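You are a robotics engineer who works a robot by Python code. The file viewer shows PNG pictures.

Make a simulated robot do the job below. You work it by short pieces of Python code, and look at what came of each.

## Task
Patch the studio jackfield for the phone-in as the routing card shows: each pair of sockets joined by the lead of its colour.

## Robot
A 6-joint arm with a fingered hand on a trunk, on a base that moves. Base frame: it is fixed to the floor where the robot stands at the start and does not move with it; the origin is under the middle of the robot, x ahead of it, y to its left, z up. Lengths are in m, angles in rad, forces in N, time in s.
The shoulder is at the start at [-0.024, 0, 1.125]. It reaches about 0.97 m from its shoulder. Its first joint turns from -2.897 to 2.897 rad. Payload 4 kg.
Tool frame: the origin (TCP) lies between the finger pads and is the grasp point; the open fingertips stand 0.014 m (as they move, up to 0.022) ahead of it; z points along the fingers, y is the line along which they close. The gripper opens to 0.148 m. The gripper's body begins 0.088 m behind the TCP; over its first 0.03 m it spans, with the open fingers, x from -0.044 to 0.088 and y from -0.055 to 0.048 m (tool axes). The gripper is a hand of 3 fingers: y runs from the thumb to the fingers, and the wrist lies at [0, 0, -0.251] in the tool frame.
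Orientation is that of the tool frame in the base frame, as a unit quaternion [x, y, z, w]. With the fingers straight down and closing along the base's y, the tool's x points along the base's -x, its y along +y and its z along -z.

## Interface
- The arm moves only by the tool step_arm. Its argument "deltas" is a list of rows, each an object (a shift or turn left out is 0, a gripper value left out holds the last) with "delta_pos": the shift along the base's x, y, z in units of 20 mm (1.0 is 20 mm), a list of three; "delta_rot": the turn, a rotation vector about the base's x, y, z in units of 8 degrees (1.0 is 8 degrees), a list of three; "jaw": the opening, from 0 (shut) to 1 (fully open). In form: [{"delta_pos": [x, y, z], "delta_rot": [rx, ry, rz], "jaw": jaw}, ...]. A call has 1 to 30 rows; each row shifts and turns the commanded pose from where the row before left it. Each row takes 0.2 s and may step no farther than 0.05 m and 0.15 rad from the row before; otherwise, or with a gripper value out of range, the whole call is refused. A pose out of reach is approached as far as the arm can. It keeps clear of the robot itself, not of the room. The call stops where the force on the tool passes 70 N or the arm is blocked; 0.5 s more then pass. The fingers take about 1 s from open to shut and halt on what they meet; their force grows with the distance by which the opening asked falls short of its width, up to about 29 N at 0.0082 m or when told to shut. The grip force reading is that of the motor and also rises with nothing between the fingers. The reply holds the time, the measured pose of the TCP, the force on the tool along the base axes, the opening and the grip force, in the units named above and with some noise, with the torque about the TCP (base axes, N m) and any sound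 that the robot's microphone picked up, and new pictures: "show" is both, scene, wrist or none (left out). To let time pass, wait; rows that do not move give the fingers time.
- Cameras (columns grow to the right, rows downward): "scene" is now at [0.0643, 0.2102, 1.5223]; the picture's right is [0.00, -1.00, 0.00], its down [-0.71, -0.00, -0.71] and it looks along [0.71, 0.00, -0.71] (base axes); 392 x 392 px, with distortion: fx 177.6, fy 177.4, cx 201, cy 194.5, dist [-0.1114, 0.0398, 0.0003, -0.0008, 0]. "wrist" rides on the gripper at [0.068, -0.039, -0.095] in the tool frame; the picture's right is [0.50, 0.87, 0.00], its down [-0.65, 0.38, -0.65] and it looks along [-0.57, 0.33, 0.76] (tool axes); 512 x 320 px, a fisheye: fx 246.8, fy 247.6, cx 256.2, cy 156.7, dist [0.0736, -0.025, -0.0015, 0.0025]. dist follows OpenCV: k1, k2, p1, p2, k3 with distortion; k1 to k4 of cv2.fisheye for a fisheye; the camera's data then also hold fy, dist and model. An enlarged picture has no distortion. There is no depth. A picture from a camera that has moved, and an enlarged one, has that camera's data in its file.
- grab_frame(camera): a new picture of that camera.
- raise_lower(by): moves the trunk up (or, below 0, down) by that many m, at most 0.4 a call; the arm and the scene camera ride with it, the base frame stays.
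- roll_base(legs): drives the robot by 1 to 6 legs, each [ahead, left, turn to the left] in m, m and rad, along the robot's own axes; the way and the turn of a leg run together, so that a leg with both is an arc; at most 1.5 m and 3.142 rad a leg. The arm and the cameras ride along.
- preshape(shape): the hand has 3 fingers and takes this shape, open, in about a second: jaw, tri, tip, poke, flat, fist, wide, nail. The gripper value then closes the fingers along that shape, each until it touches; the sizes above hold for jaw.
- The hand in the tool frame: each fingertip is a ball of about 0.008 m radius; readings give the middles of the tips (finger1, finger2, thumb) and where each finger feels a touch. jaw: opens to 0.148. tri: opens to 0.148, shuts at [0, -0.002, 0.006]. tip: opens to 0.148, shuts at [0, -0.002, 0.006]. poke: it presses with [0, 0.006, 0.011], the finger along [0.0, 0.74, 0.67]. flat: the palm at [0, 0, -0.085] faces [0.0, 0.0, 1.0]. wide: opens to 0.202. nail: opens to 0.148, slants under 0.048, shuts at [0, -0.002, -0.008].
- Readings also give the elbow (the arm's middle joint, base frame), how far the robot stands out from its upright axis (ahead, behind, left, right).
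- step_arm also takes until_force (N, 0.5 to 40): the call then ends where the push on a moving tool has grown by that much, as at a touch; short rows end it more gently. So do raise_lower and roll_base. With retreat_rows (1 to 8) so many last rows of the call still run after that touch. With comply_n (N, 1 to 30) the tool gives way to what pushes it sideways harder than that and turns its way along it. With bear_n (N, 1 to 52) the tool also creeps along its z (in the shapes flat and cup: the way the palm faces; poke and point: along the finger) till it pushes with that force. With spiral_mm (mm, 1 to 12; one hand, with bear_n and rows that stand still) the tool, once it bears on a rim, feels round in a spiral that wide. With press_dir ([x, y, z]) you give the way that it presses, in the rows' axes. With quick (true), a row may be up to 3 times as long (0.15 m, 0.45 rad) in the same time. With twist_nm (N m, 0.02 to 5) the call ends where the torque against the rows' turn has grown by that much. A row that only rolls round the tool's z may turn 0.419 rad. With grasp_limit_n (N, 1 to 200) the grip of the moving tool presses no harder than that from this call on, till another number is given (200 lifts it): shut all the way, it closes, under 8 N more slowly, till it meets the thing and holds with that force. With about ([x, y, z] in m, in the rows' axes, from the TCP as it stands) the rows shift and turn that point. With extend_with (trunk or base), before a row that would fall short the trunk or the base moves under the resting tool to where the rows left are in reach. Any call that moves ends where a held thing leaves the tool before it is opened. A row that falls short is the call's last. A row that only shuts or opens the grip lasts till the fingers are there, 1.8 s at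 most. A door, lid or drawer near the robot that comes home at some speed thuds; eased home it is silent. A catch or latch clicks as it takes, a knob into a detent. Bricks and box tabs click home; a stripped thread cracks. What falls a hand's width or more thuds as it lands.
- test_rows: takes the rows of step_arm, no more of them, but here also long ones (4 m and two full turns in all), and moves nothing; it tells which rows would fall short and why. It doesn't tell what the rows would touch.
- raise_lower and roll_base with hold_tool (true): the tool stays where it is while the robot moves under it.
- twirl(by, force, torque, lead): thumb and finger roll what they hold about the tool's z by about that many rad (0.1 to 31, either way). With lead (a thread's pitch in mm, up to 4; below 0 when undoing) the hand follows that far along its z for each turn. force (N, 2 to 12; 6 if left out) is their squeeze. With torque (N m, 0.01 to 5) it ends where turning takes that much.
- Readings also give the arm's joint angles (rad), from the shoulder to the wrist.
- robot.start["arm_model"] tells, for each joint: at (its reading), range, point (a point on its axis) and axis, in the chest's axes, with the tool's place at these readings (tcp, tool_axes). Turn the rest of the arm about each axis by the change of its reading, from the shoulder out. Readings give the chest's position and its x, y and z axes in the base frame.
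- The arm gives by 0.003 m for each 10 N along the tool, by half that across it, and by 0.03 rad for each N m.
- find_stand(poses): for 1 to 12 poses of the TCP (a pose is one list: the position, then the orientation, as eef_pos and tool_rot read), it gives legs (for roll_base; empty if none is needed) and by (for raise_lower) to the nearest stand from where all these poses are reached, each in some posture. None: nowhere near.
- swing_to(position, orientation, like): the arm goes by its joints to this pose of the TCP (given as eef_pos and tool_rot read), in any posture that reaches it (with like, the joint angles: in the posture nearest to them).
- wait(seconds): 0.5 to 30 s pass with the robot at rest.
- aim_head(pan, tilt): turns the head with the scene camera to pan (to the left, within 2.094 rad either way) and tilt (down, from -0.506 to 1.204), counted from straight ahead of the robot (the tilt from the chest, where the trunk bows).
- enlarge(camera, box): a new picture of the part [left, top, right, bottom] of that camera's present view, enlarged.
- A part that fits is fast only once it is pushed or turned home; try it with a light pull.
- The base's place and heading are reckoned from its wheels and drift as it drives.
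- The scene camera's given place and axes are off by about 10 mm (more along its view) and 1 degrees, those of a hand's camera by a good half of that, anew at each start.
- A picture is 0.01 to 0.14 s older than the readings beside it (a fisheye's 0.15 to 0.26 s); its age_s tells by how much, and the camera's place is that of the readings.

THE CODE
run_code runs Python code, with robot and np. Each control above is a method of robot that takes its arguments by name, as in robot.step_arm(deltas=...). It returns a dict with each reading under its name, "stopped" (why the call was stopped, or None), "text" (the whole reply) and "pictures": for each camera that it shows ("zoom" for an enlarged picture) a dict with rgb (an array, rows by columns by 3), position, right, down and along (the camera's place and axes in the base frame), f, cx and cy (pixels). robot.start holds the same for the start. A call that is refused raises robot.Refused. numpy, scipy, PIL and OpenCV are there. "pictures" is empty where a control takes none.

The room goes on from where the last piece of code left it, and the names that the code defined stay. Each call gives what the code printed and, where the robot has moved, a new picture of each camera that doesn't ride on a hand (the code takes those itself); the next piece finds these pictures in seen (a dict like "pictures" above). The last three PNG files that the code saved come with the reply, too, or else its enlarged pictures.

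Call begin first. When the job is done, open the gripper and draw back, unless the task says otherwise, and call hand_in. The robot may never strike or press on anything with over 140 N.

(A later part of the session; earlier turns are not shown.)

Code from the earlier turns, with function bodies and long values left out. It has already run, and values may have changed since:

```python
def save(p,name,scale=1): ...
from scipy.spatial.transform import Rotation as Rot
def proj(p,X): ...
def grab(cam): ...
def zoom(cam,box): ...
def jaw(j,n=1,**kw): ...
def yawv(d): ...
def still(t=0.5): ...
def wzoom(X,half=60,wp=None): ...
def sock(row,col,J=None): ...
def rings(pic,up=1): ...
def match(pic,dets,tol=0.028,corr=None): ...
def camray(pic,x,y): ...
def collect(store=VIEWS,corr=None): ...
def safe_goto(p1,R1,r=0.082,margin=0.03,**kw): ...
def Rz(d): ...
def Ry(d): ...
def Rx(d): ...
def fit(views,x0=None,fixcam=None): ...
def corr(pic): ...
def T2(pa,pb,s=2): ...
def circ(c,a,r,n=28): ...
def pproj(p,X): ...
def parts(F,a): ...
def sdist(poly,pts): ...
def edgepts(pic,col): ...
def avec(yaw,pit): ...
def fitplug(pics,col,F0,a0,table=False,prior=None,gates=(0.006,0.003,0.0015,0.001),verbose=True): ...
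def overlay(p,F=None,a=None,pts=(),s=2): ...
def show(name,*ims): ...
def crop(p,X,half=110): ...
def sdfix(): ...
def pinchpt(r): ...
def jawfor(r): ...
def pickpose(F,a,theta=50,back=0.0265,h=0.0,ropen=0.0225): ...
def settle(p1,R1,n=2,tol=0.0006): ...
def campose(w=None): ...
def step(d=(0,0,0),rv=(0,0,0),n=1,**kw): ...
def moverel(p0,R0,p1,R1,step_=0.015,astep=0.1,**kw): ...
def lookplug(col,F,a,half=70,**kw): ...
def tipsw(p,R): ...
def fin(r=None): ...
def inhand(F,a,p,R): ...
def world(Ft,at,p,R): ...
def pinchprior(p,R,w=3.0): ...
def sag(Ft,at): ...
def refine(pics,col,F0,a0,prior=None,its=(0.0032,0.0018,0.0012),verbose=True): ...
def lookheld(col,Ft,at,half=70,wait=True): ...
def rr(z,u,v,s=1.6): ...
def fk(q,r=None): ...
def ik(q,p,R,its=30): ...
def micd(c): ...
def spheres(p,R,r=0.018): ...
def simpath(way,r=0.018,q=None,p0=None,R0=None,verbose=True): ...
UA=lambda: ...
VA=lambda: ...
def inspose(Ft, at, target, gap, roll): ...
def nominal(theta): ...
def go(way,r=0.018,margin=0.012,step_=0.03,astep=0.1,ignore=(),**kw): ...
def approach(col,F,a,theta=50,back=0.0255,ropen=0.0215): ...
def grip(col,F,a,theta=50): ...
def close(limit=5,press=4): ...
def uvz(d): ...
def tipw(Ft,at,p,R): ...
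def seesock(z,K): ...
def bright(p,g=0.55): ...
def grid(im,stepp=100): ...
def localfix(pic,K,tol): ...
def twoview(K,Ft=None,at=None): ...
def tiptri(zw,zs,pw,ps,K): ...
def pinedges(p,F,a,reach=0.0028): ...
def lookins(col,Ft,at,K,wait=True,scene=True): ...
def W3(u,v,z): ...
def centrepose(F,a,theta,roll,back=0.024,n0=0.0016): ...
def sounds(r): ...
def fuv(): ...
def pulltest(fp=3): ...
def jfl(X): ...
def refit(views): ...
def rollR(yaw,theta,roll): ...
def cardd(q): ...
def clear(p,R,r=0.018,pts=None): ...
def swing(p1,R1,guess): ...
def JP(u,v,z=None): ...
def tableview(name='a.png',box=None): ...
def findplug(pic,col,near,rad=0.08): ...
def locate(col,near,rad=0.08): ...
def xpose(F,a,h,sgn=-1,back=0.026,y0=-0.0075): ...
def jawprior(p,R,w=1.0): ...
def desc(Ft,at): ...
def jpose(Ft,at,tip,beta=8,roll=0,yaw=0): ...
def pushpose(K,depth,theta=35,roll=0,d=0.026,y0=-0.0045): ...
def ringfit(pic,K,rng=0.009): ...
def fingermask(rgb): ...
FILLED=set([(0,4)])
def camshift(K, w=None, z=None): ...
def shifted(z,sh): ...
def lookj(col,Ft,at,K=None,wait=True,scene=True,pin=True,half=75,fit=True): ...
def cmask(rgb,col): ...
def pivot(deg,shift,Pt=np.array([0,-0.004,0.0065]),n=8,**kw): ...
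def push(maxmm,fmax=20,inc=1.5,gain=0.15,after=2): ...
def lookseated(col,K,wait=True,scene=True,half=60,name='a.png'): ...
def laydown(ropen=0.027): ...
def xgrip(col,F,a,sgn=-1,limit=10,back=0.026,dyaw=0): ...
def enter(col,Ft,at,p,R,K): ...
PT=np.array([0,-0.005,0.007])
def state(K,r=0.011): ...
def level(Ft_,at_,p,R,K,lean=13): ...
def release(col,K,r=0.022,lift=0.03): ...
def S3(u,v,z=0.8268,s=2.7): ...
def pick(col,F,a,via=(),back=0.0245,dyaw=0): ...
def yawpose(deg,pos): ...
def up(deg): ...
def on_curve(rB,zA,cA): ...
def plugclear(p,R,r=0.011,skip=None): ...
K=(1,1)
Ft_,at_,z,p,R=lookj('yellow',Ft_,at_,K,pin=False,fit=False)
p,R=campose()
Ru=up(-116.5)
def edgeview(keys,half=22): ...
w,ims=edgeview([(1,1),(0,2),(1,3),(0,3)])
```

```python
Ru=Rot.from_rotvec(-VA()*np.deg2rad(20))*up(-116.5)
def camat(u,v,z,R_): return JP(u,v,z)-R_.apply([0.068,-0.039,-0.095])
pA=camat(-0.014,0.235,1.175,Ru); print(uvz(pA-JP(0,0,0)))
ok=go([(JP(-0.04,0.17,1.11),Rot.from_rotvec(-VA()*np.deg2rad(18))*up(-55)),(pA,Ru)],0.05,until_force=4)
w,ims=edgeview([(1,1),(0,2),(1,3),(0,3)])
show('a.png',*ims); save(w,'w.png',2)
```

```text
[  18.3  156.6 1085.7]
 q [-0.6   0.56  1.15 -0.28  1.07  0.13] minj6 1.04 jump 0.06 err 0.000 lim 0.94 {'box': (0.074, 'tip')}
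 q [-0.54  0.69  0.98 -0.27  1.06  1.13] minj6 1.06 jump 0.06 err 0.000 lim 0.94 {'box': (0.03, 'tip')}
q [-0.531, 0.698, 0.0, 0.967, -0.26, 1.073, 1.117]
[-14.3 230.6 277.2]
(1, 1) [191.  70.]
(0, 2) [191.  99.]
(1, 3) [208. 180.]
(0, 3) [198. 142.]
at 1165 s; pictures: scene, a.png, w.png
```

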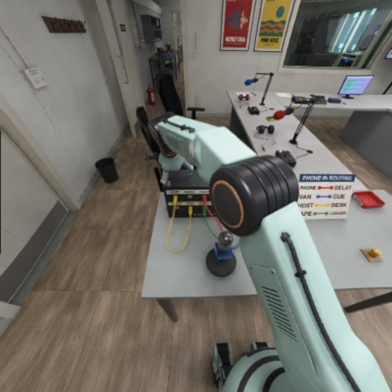

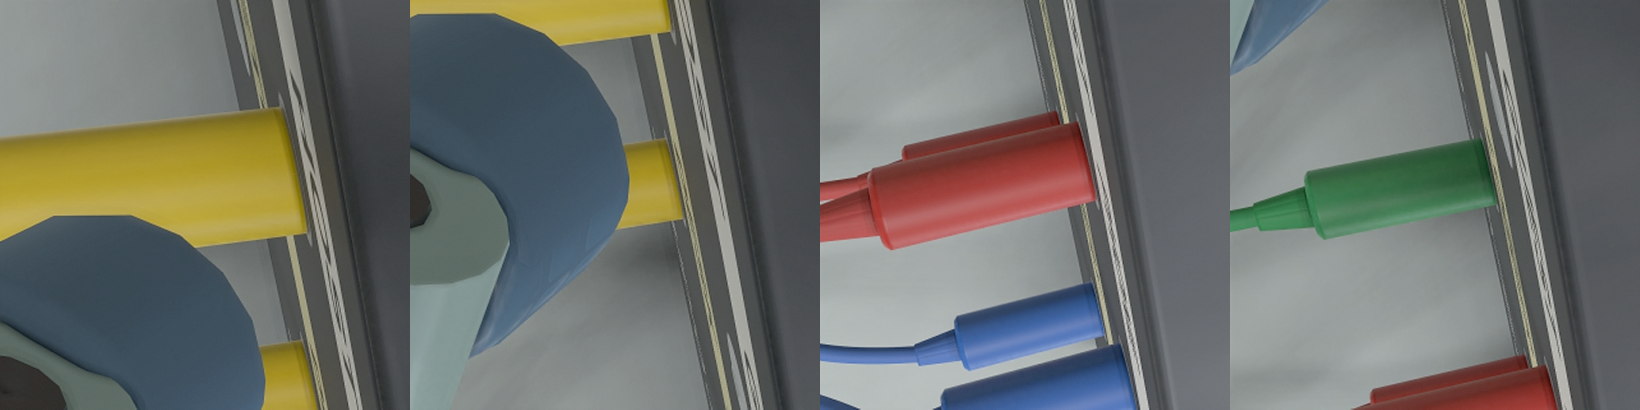

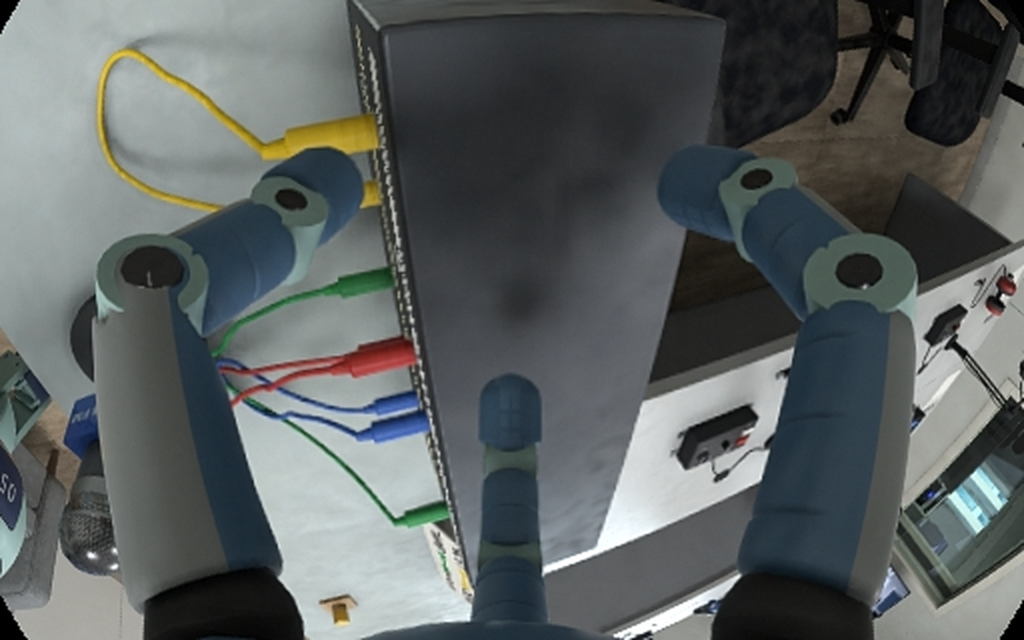

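```python
ok=go([(camat(-0.010,0.065,1.175,Ru),Ru)],0.05,until_force=4)
w,ims=edgeview([(0,4),(1,4),(0,5),(1,6)],half=26)
show('a.png',*ims)
z=zoom('wrist',[130,40,270,240]); save(bright(z,0.7),'w.png',2)
```

```text
q [-0.27  0.49  1.32 -0.15  0.87  0.85] minj6 0.87 jump 0.08 err 0.000 lim 0.98 {'box': (0.028, 'tip')}
q [-0.264, 0.494, 0.0, 1.3, -0.148, 0.881, 0.838]
[ -9.1  62.5 280.3]
(0, 4) [179.  68.]
(1, 4) [186.  95.]
(0, 5) [187. 116.]
(1, 6) [205. 193.]
at 1173 s; pictures: scene, a.png, w.png
```

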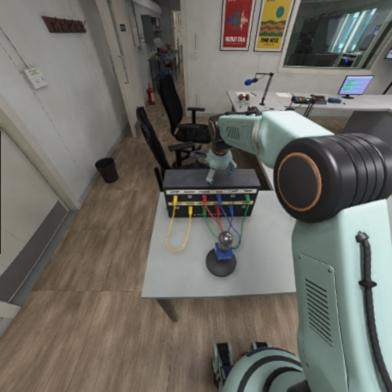

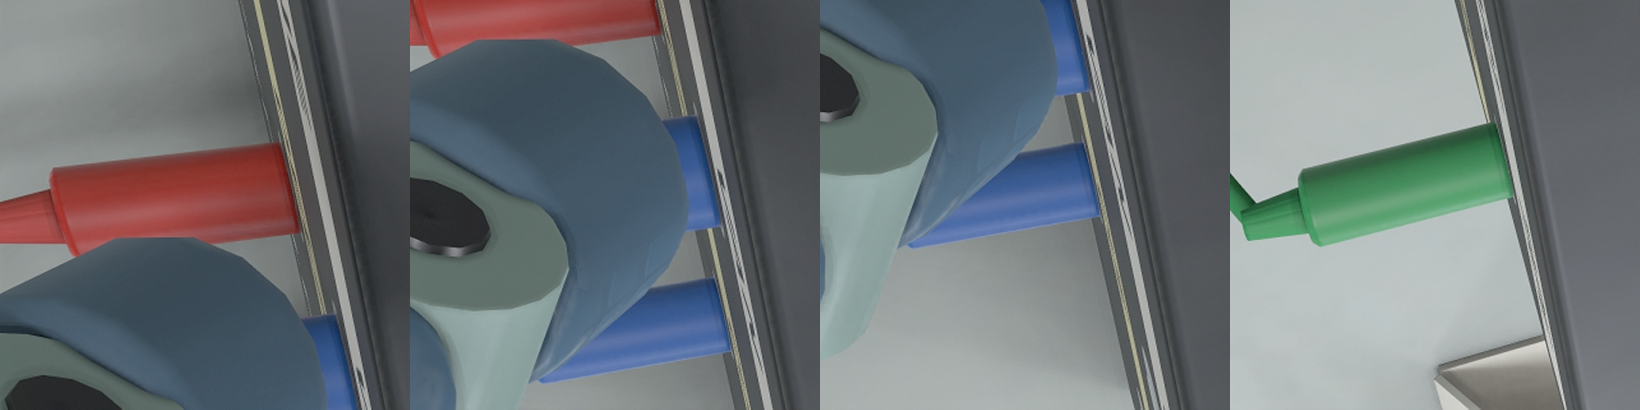

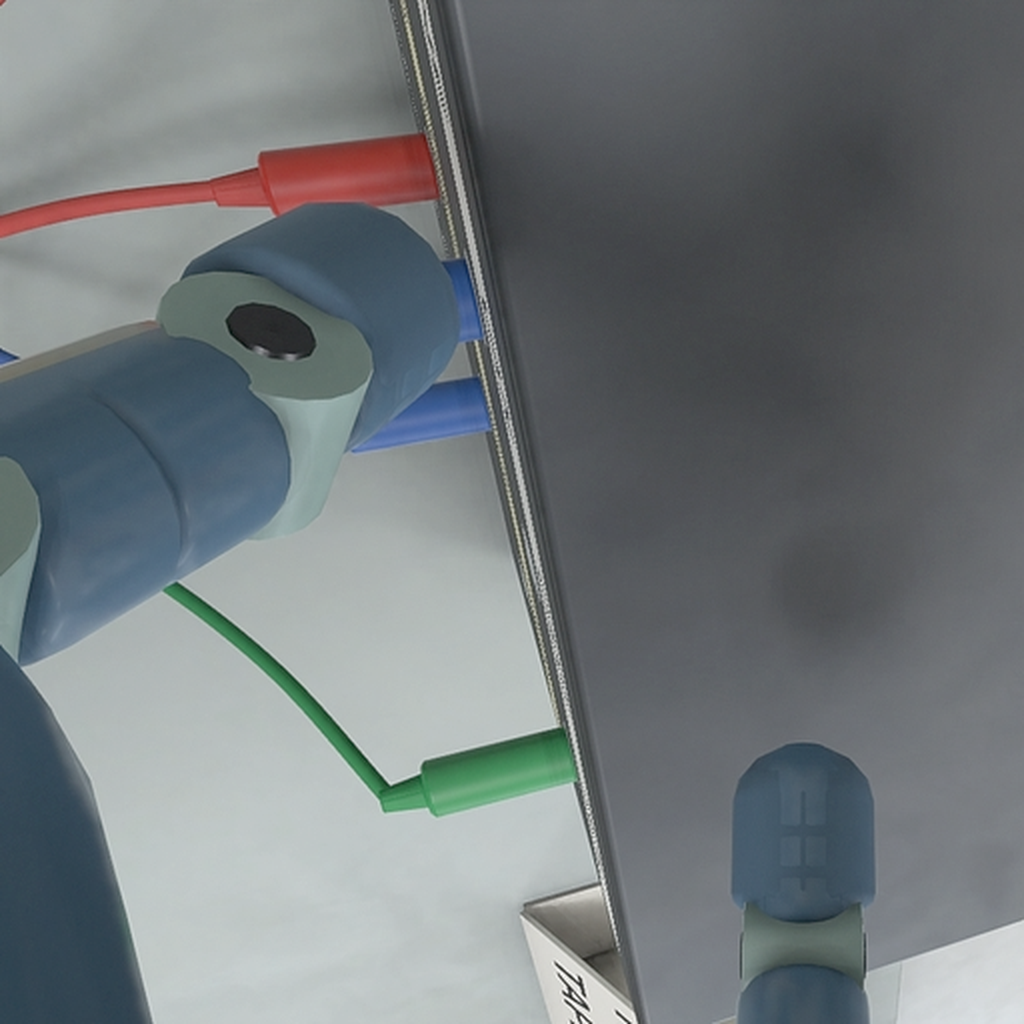

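```python
p,R=campose()
ok=go([(p+W3(-20,0,70),R),(JP(-0.18,-0.28,1.17),Rot.from_rotvec(-VA()*np.deg2rad(8))*up(-60)),(np.array([0.44,0.10,1.17]),up(-45))],0.05,until_force=4)
jaw(1.0,4); fin()
r=robot.wait(seconds=3)
z1=zoom('scene',[155,165,270,280]); z2=zoom('scene',[280,160,392,272])
show('a.png',overlay(bright(z1,0.75),s=2.3),overlay(z2,s=2.0))
```

```text
q [-0.28  0.4   1.27 -0.14  1.01  0.83] minj6 0.91 jump 0.05 err 0.000 lim 1.00 {'box': (0.052, 'tip')}
 q [ 0.32  0.03  1.73  0.09  1.12 -0.82] minj6 0.99 jump 0.10 err 0.000 lim 0.83 {}
 q [ 0.85  0.1   1.68  0.1   1.27 -1.62] minj6 1.14 jump 0.08 err 0.000 lim 0.73 {}
q [0.866, 0.082, 0.0, 1.695, 0.112, 1.276, -1.623]
w 0.1459 gf 0.1 F [0.07, 0.08, -0.05] radii [82.0518 81.2246 82.201 ] touch None stop None
at 1204 s; pictures: scene, a.png
```

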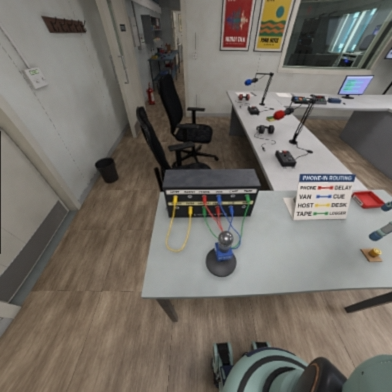

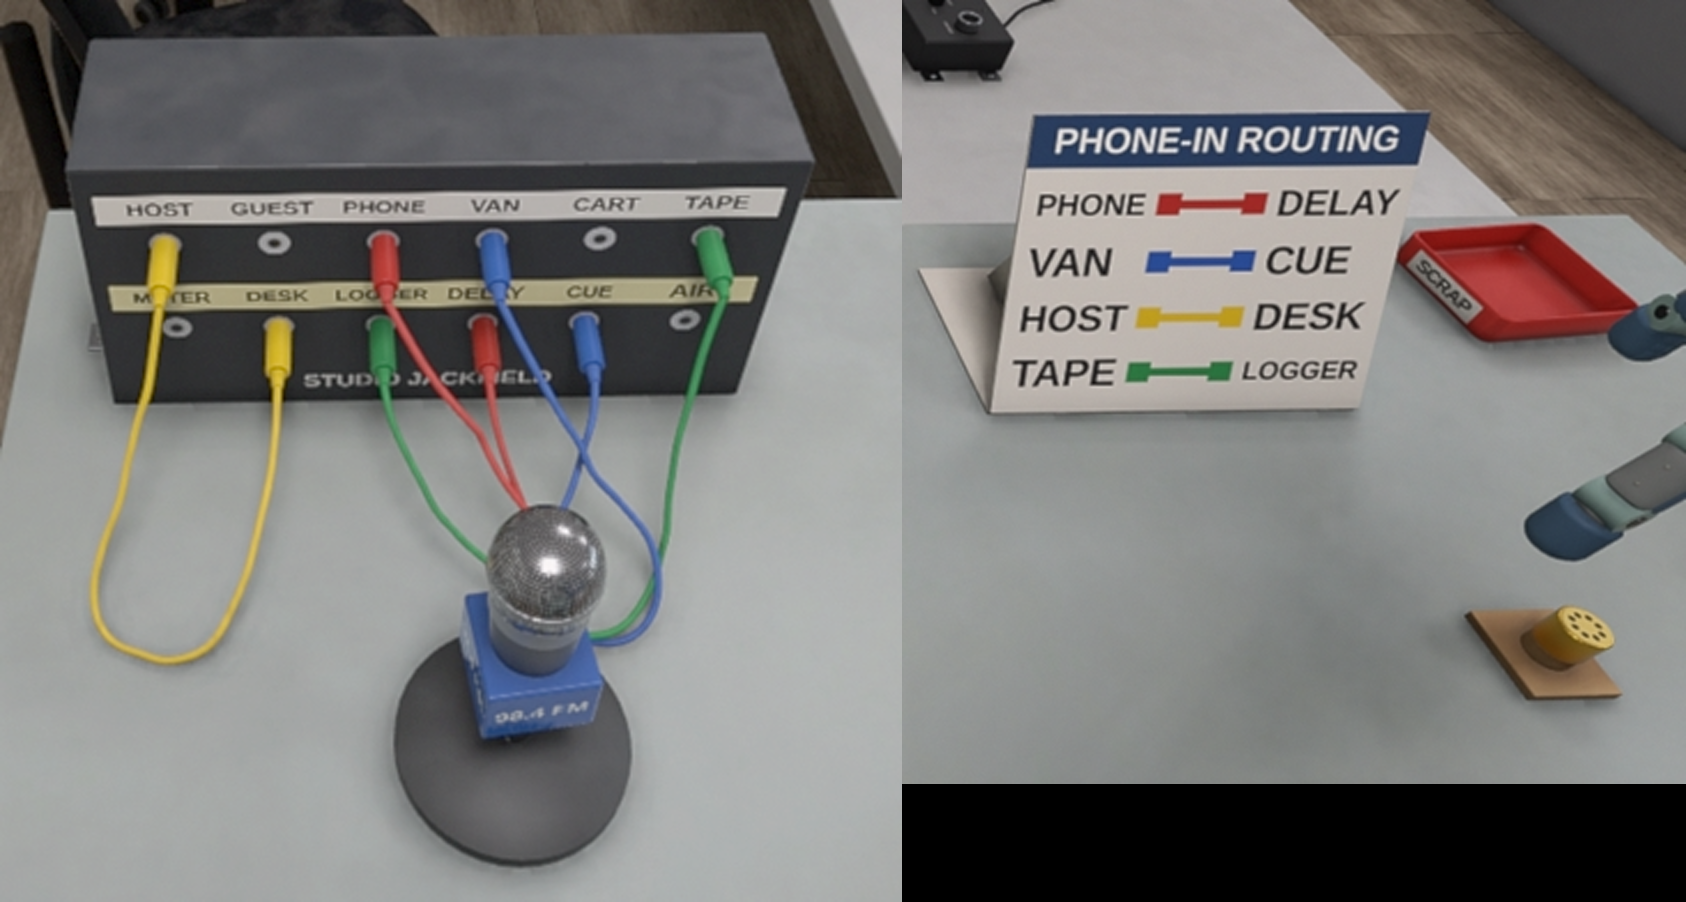

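Request:
hand_in()

```text
Handed in.
```

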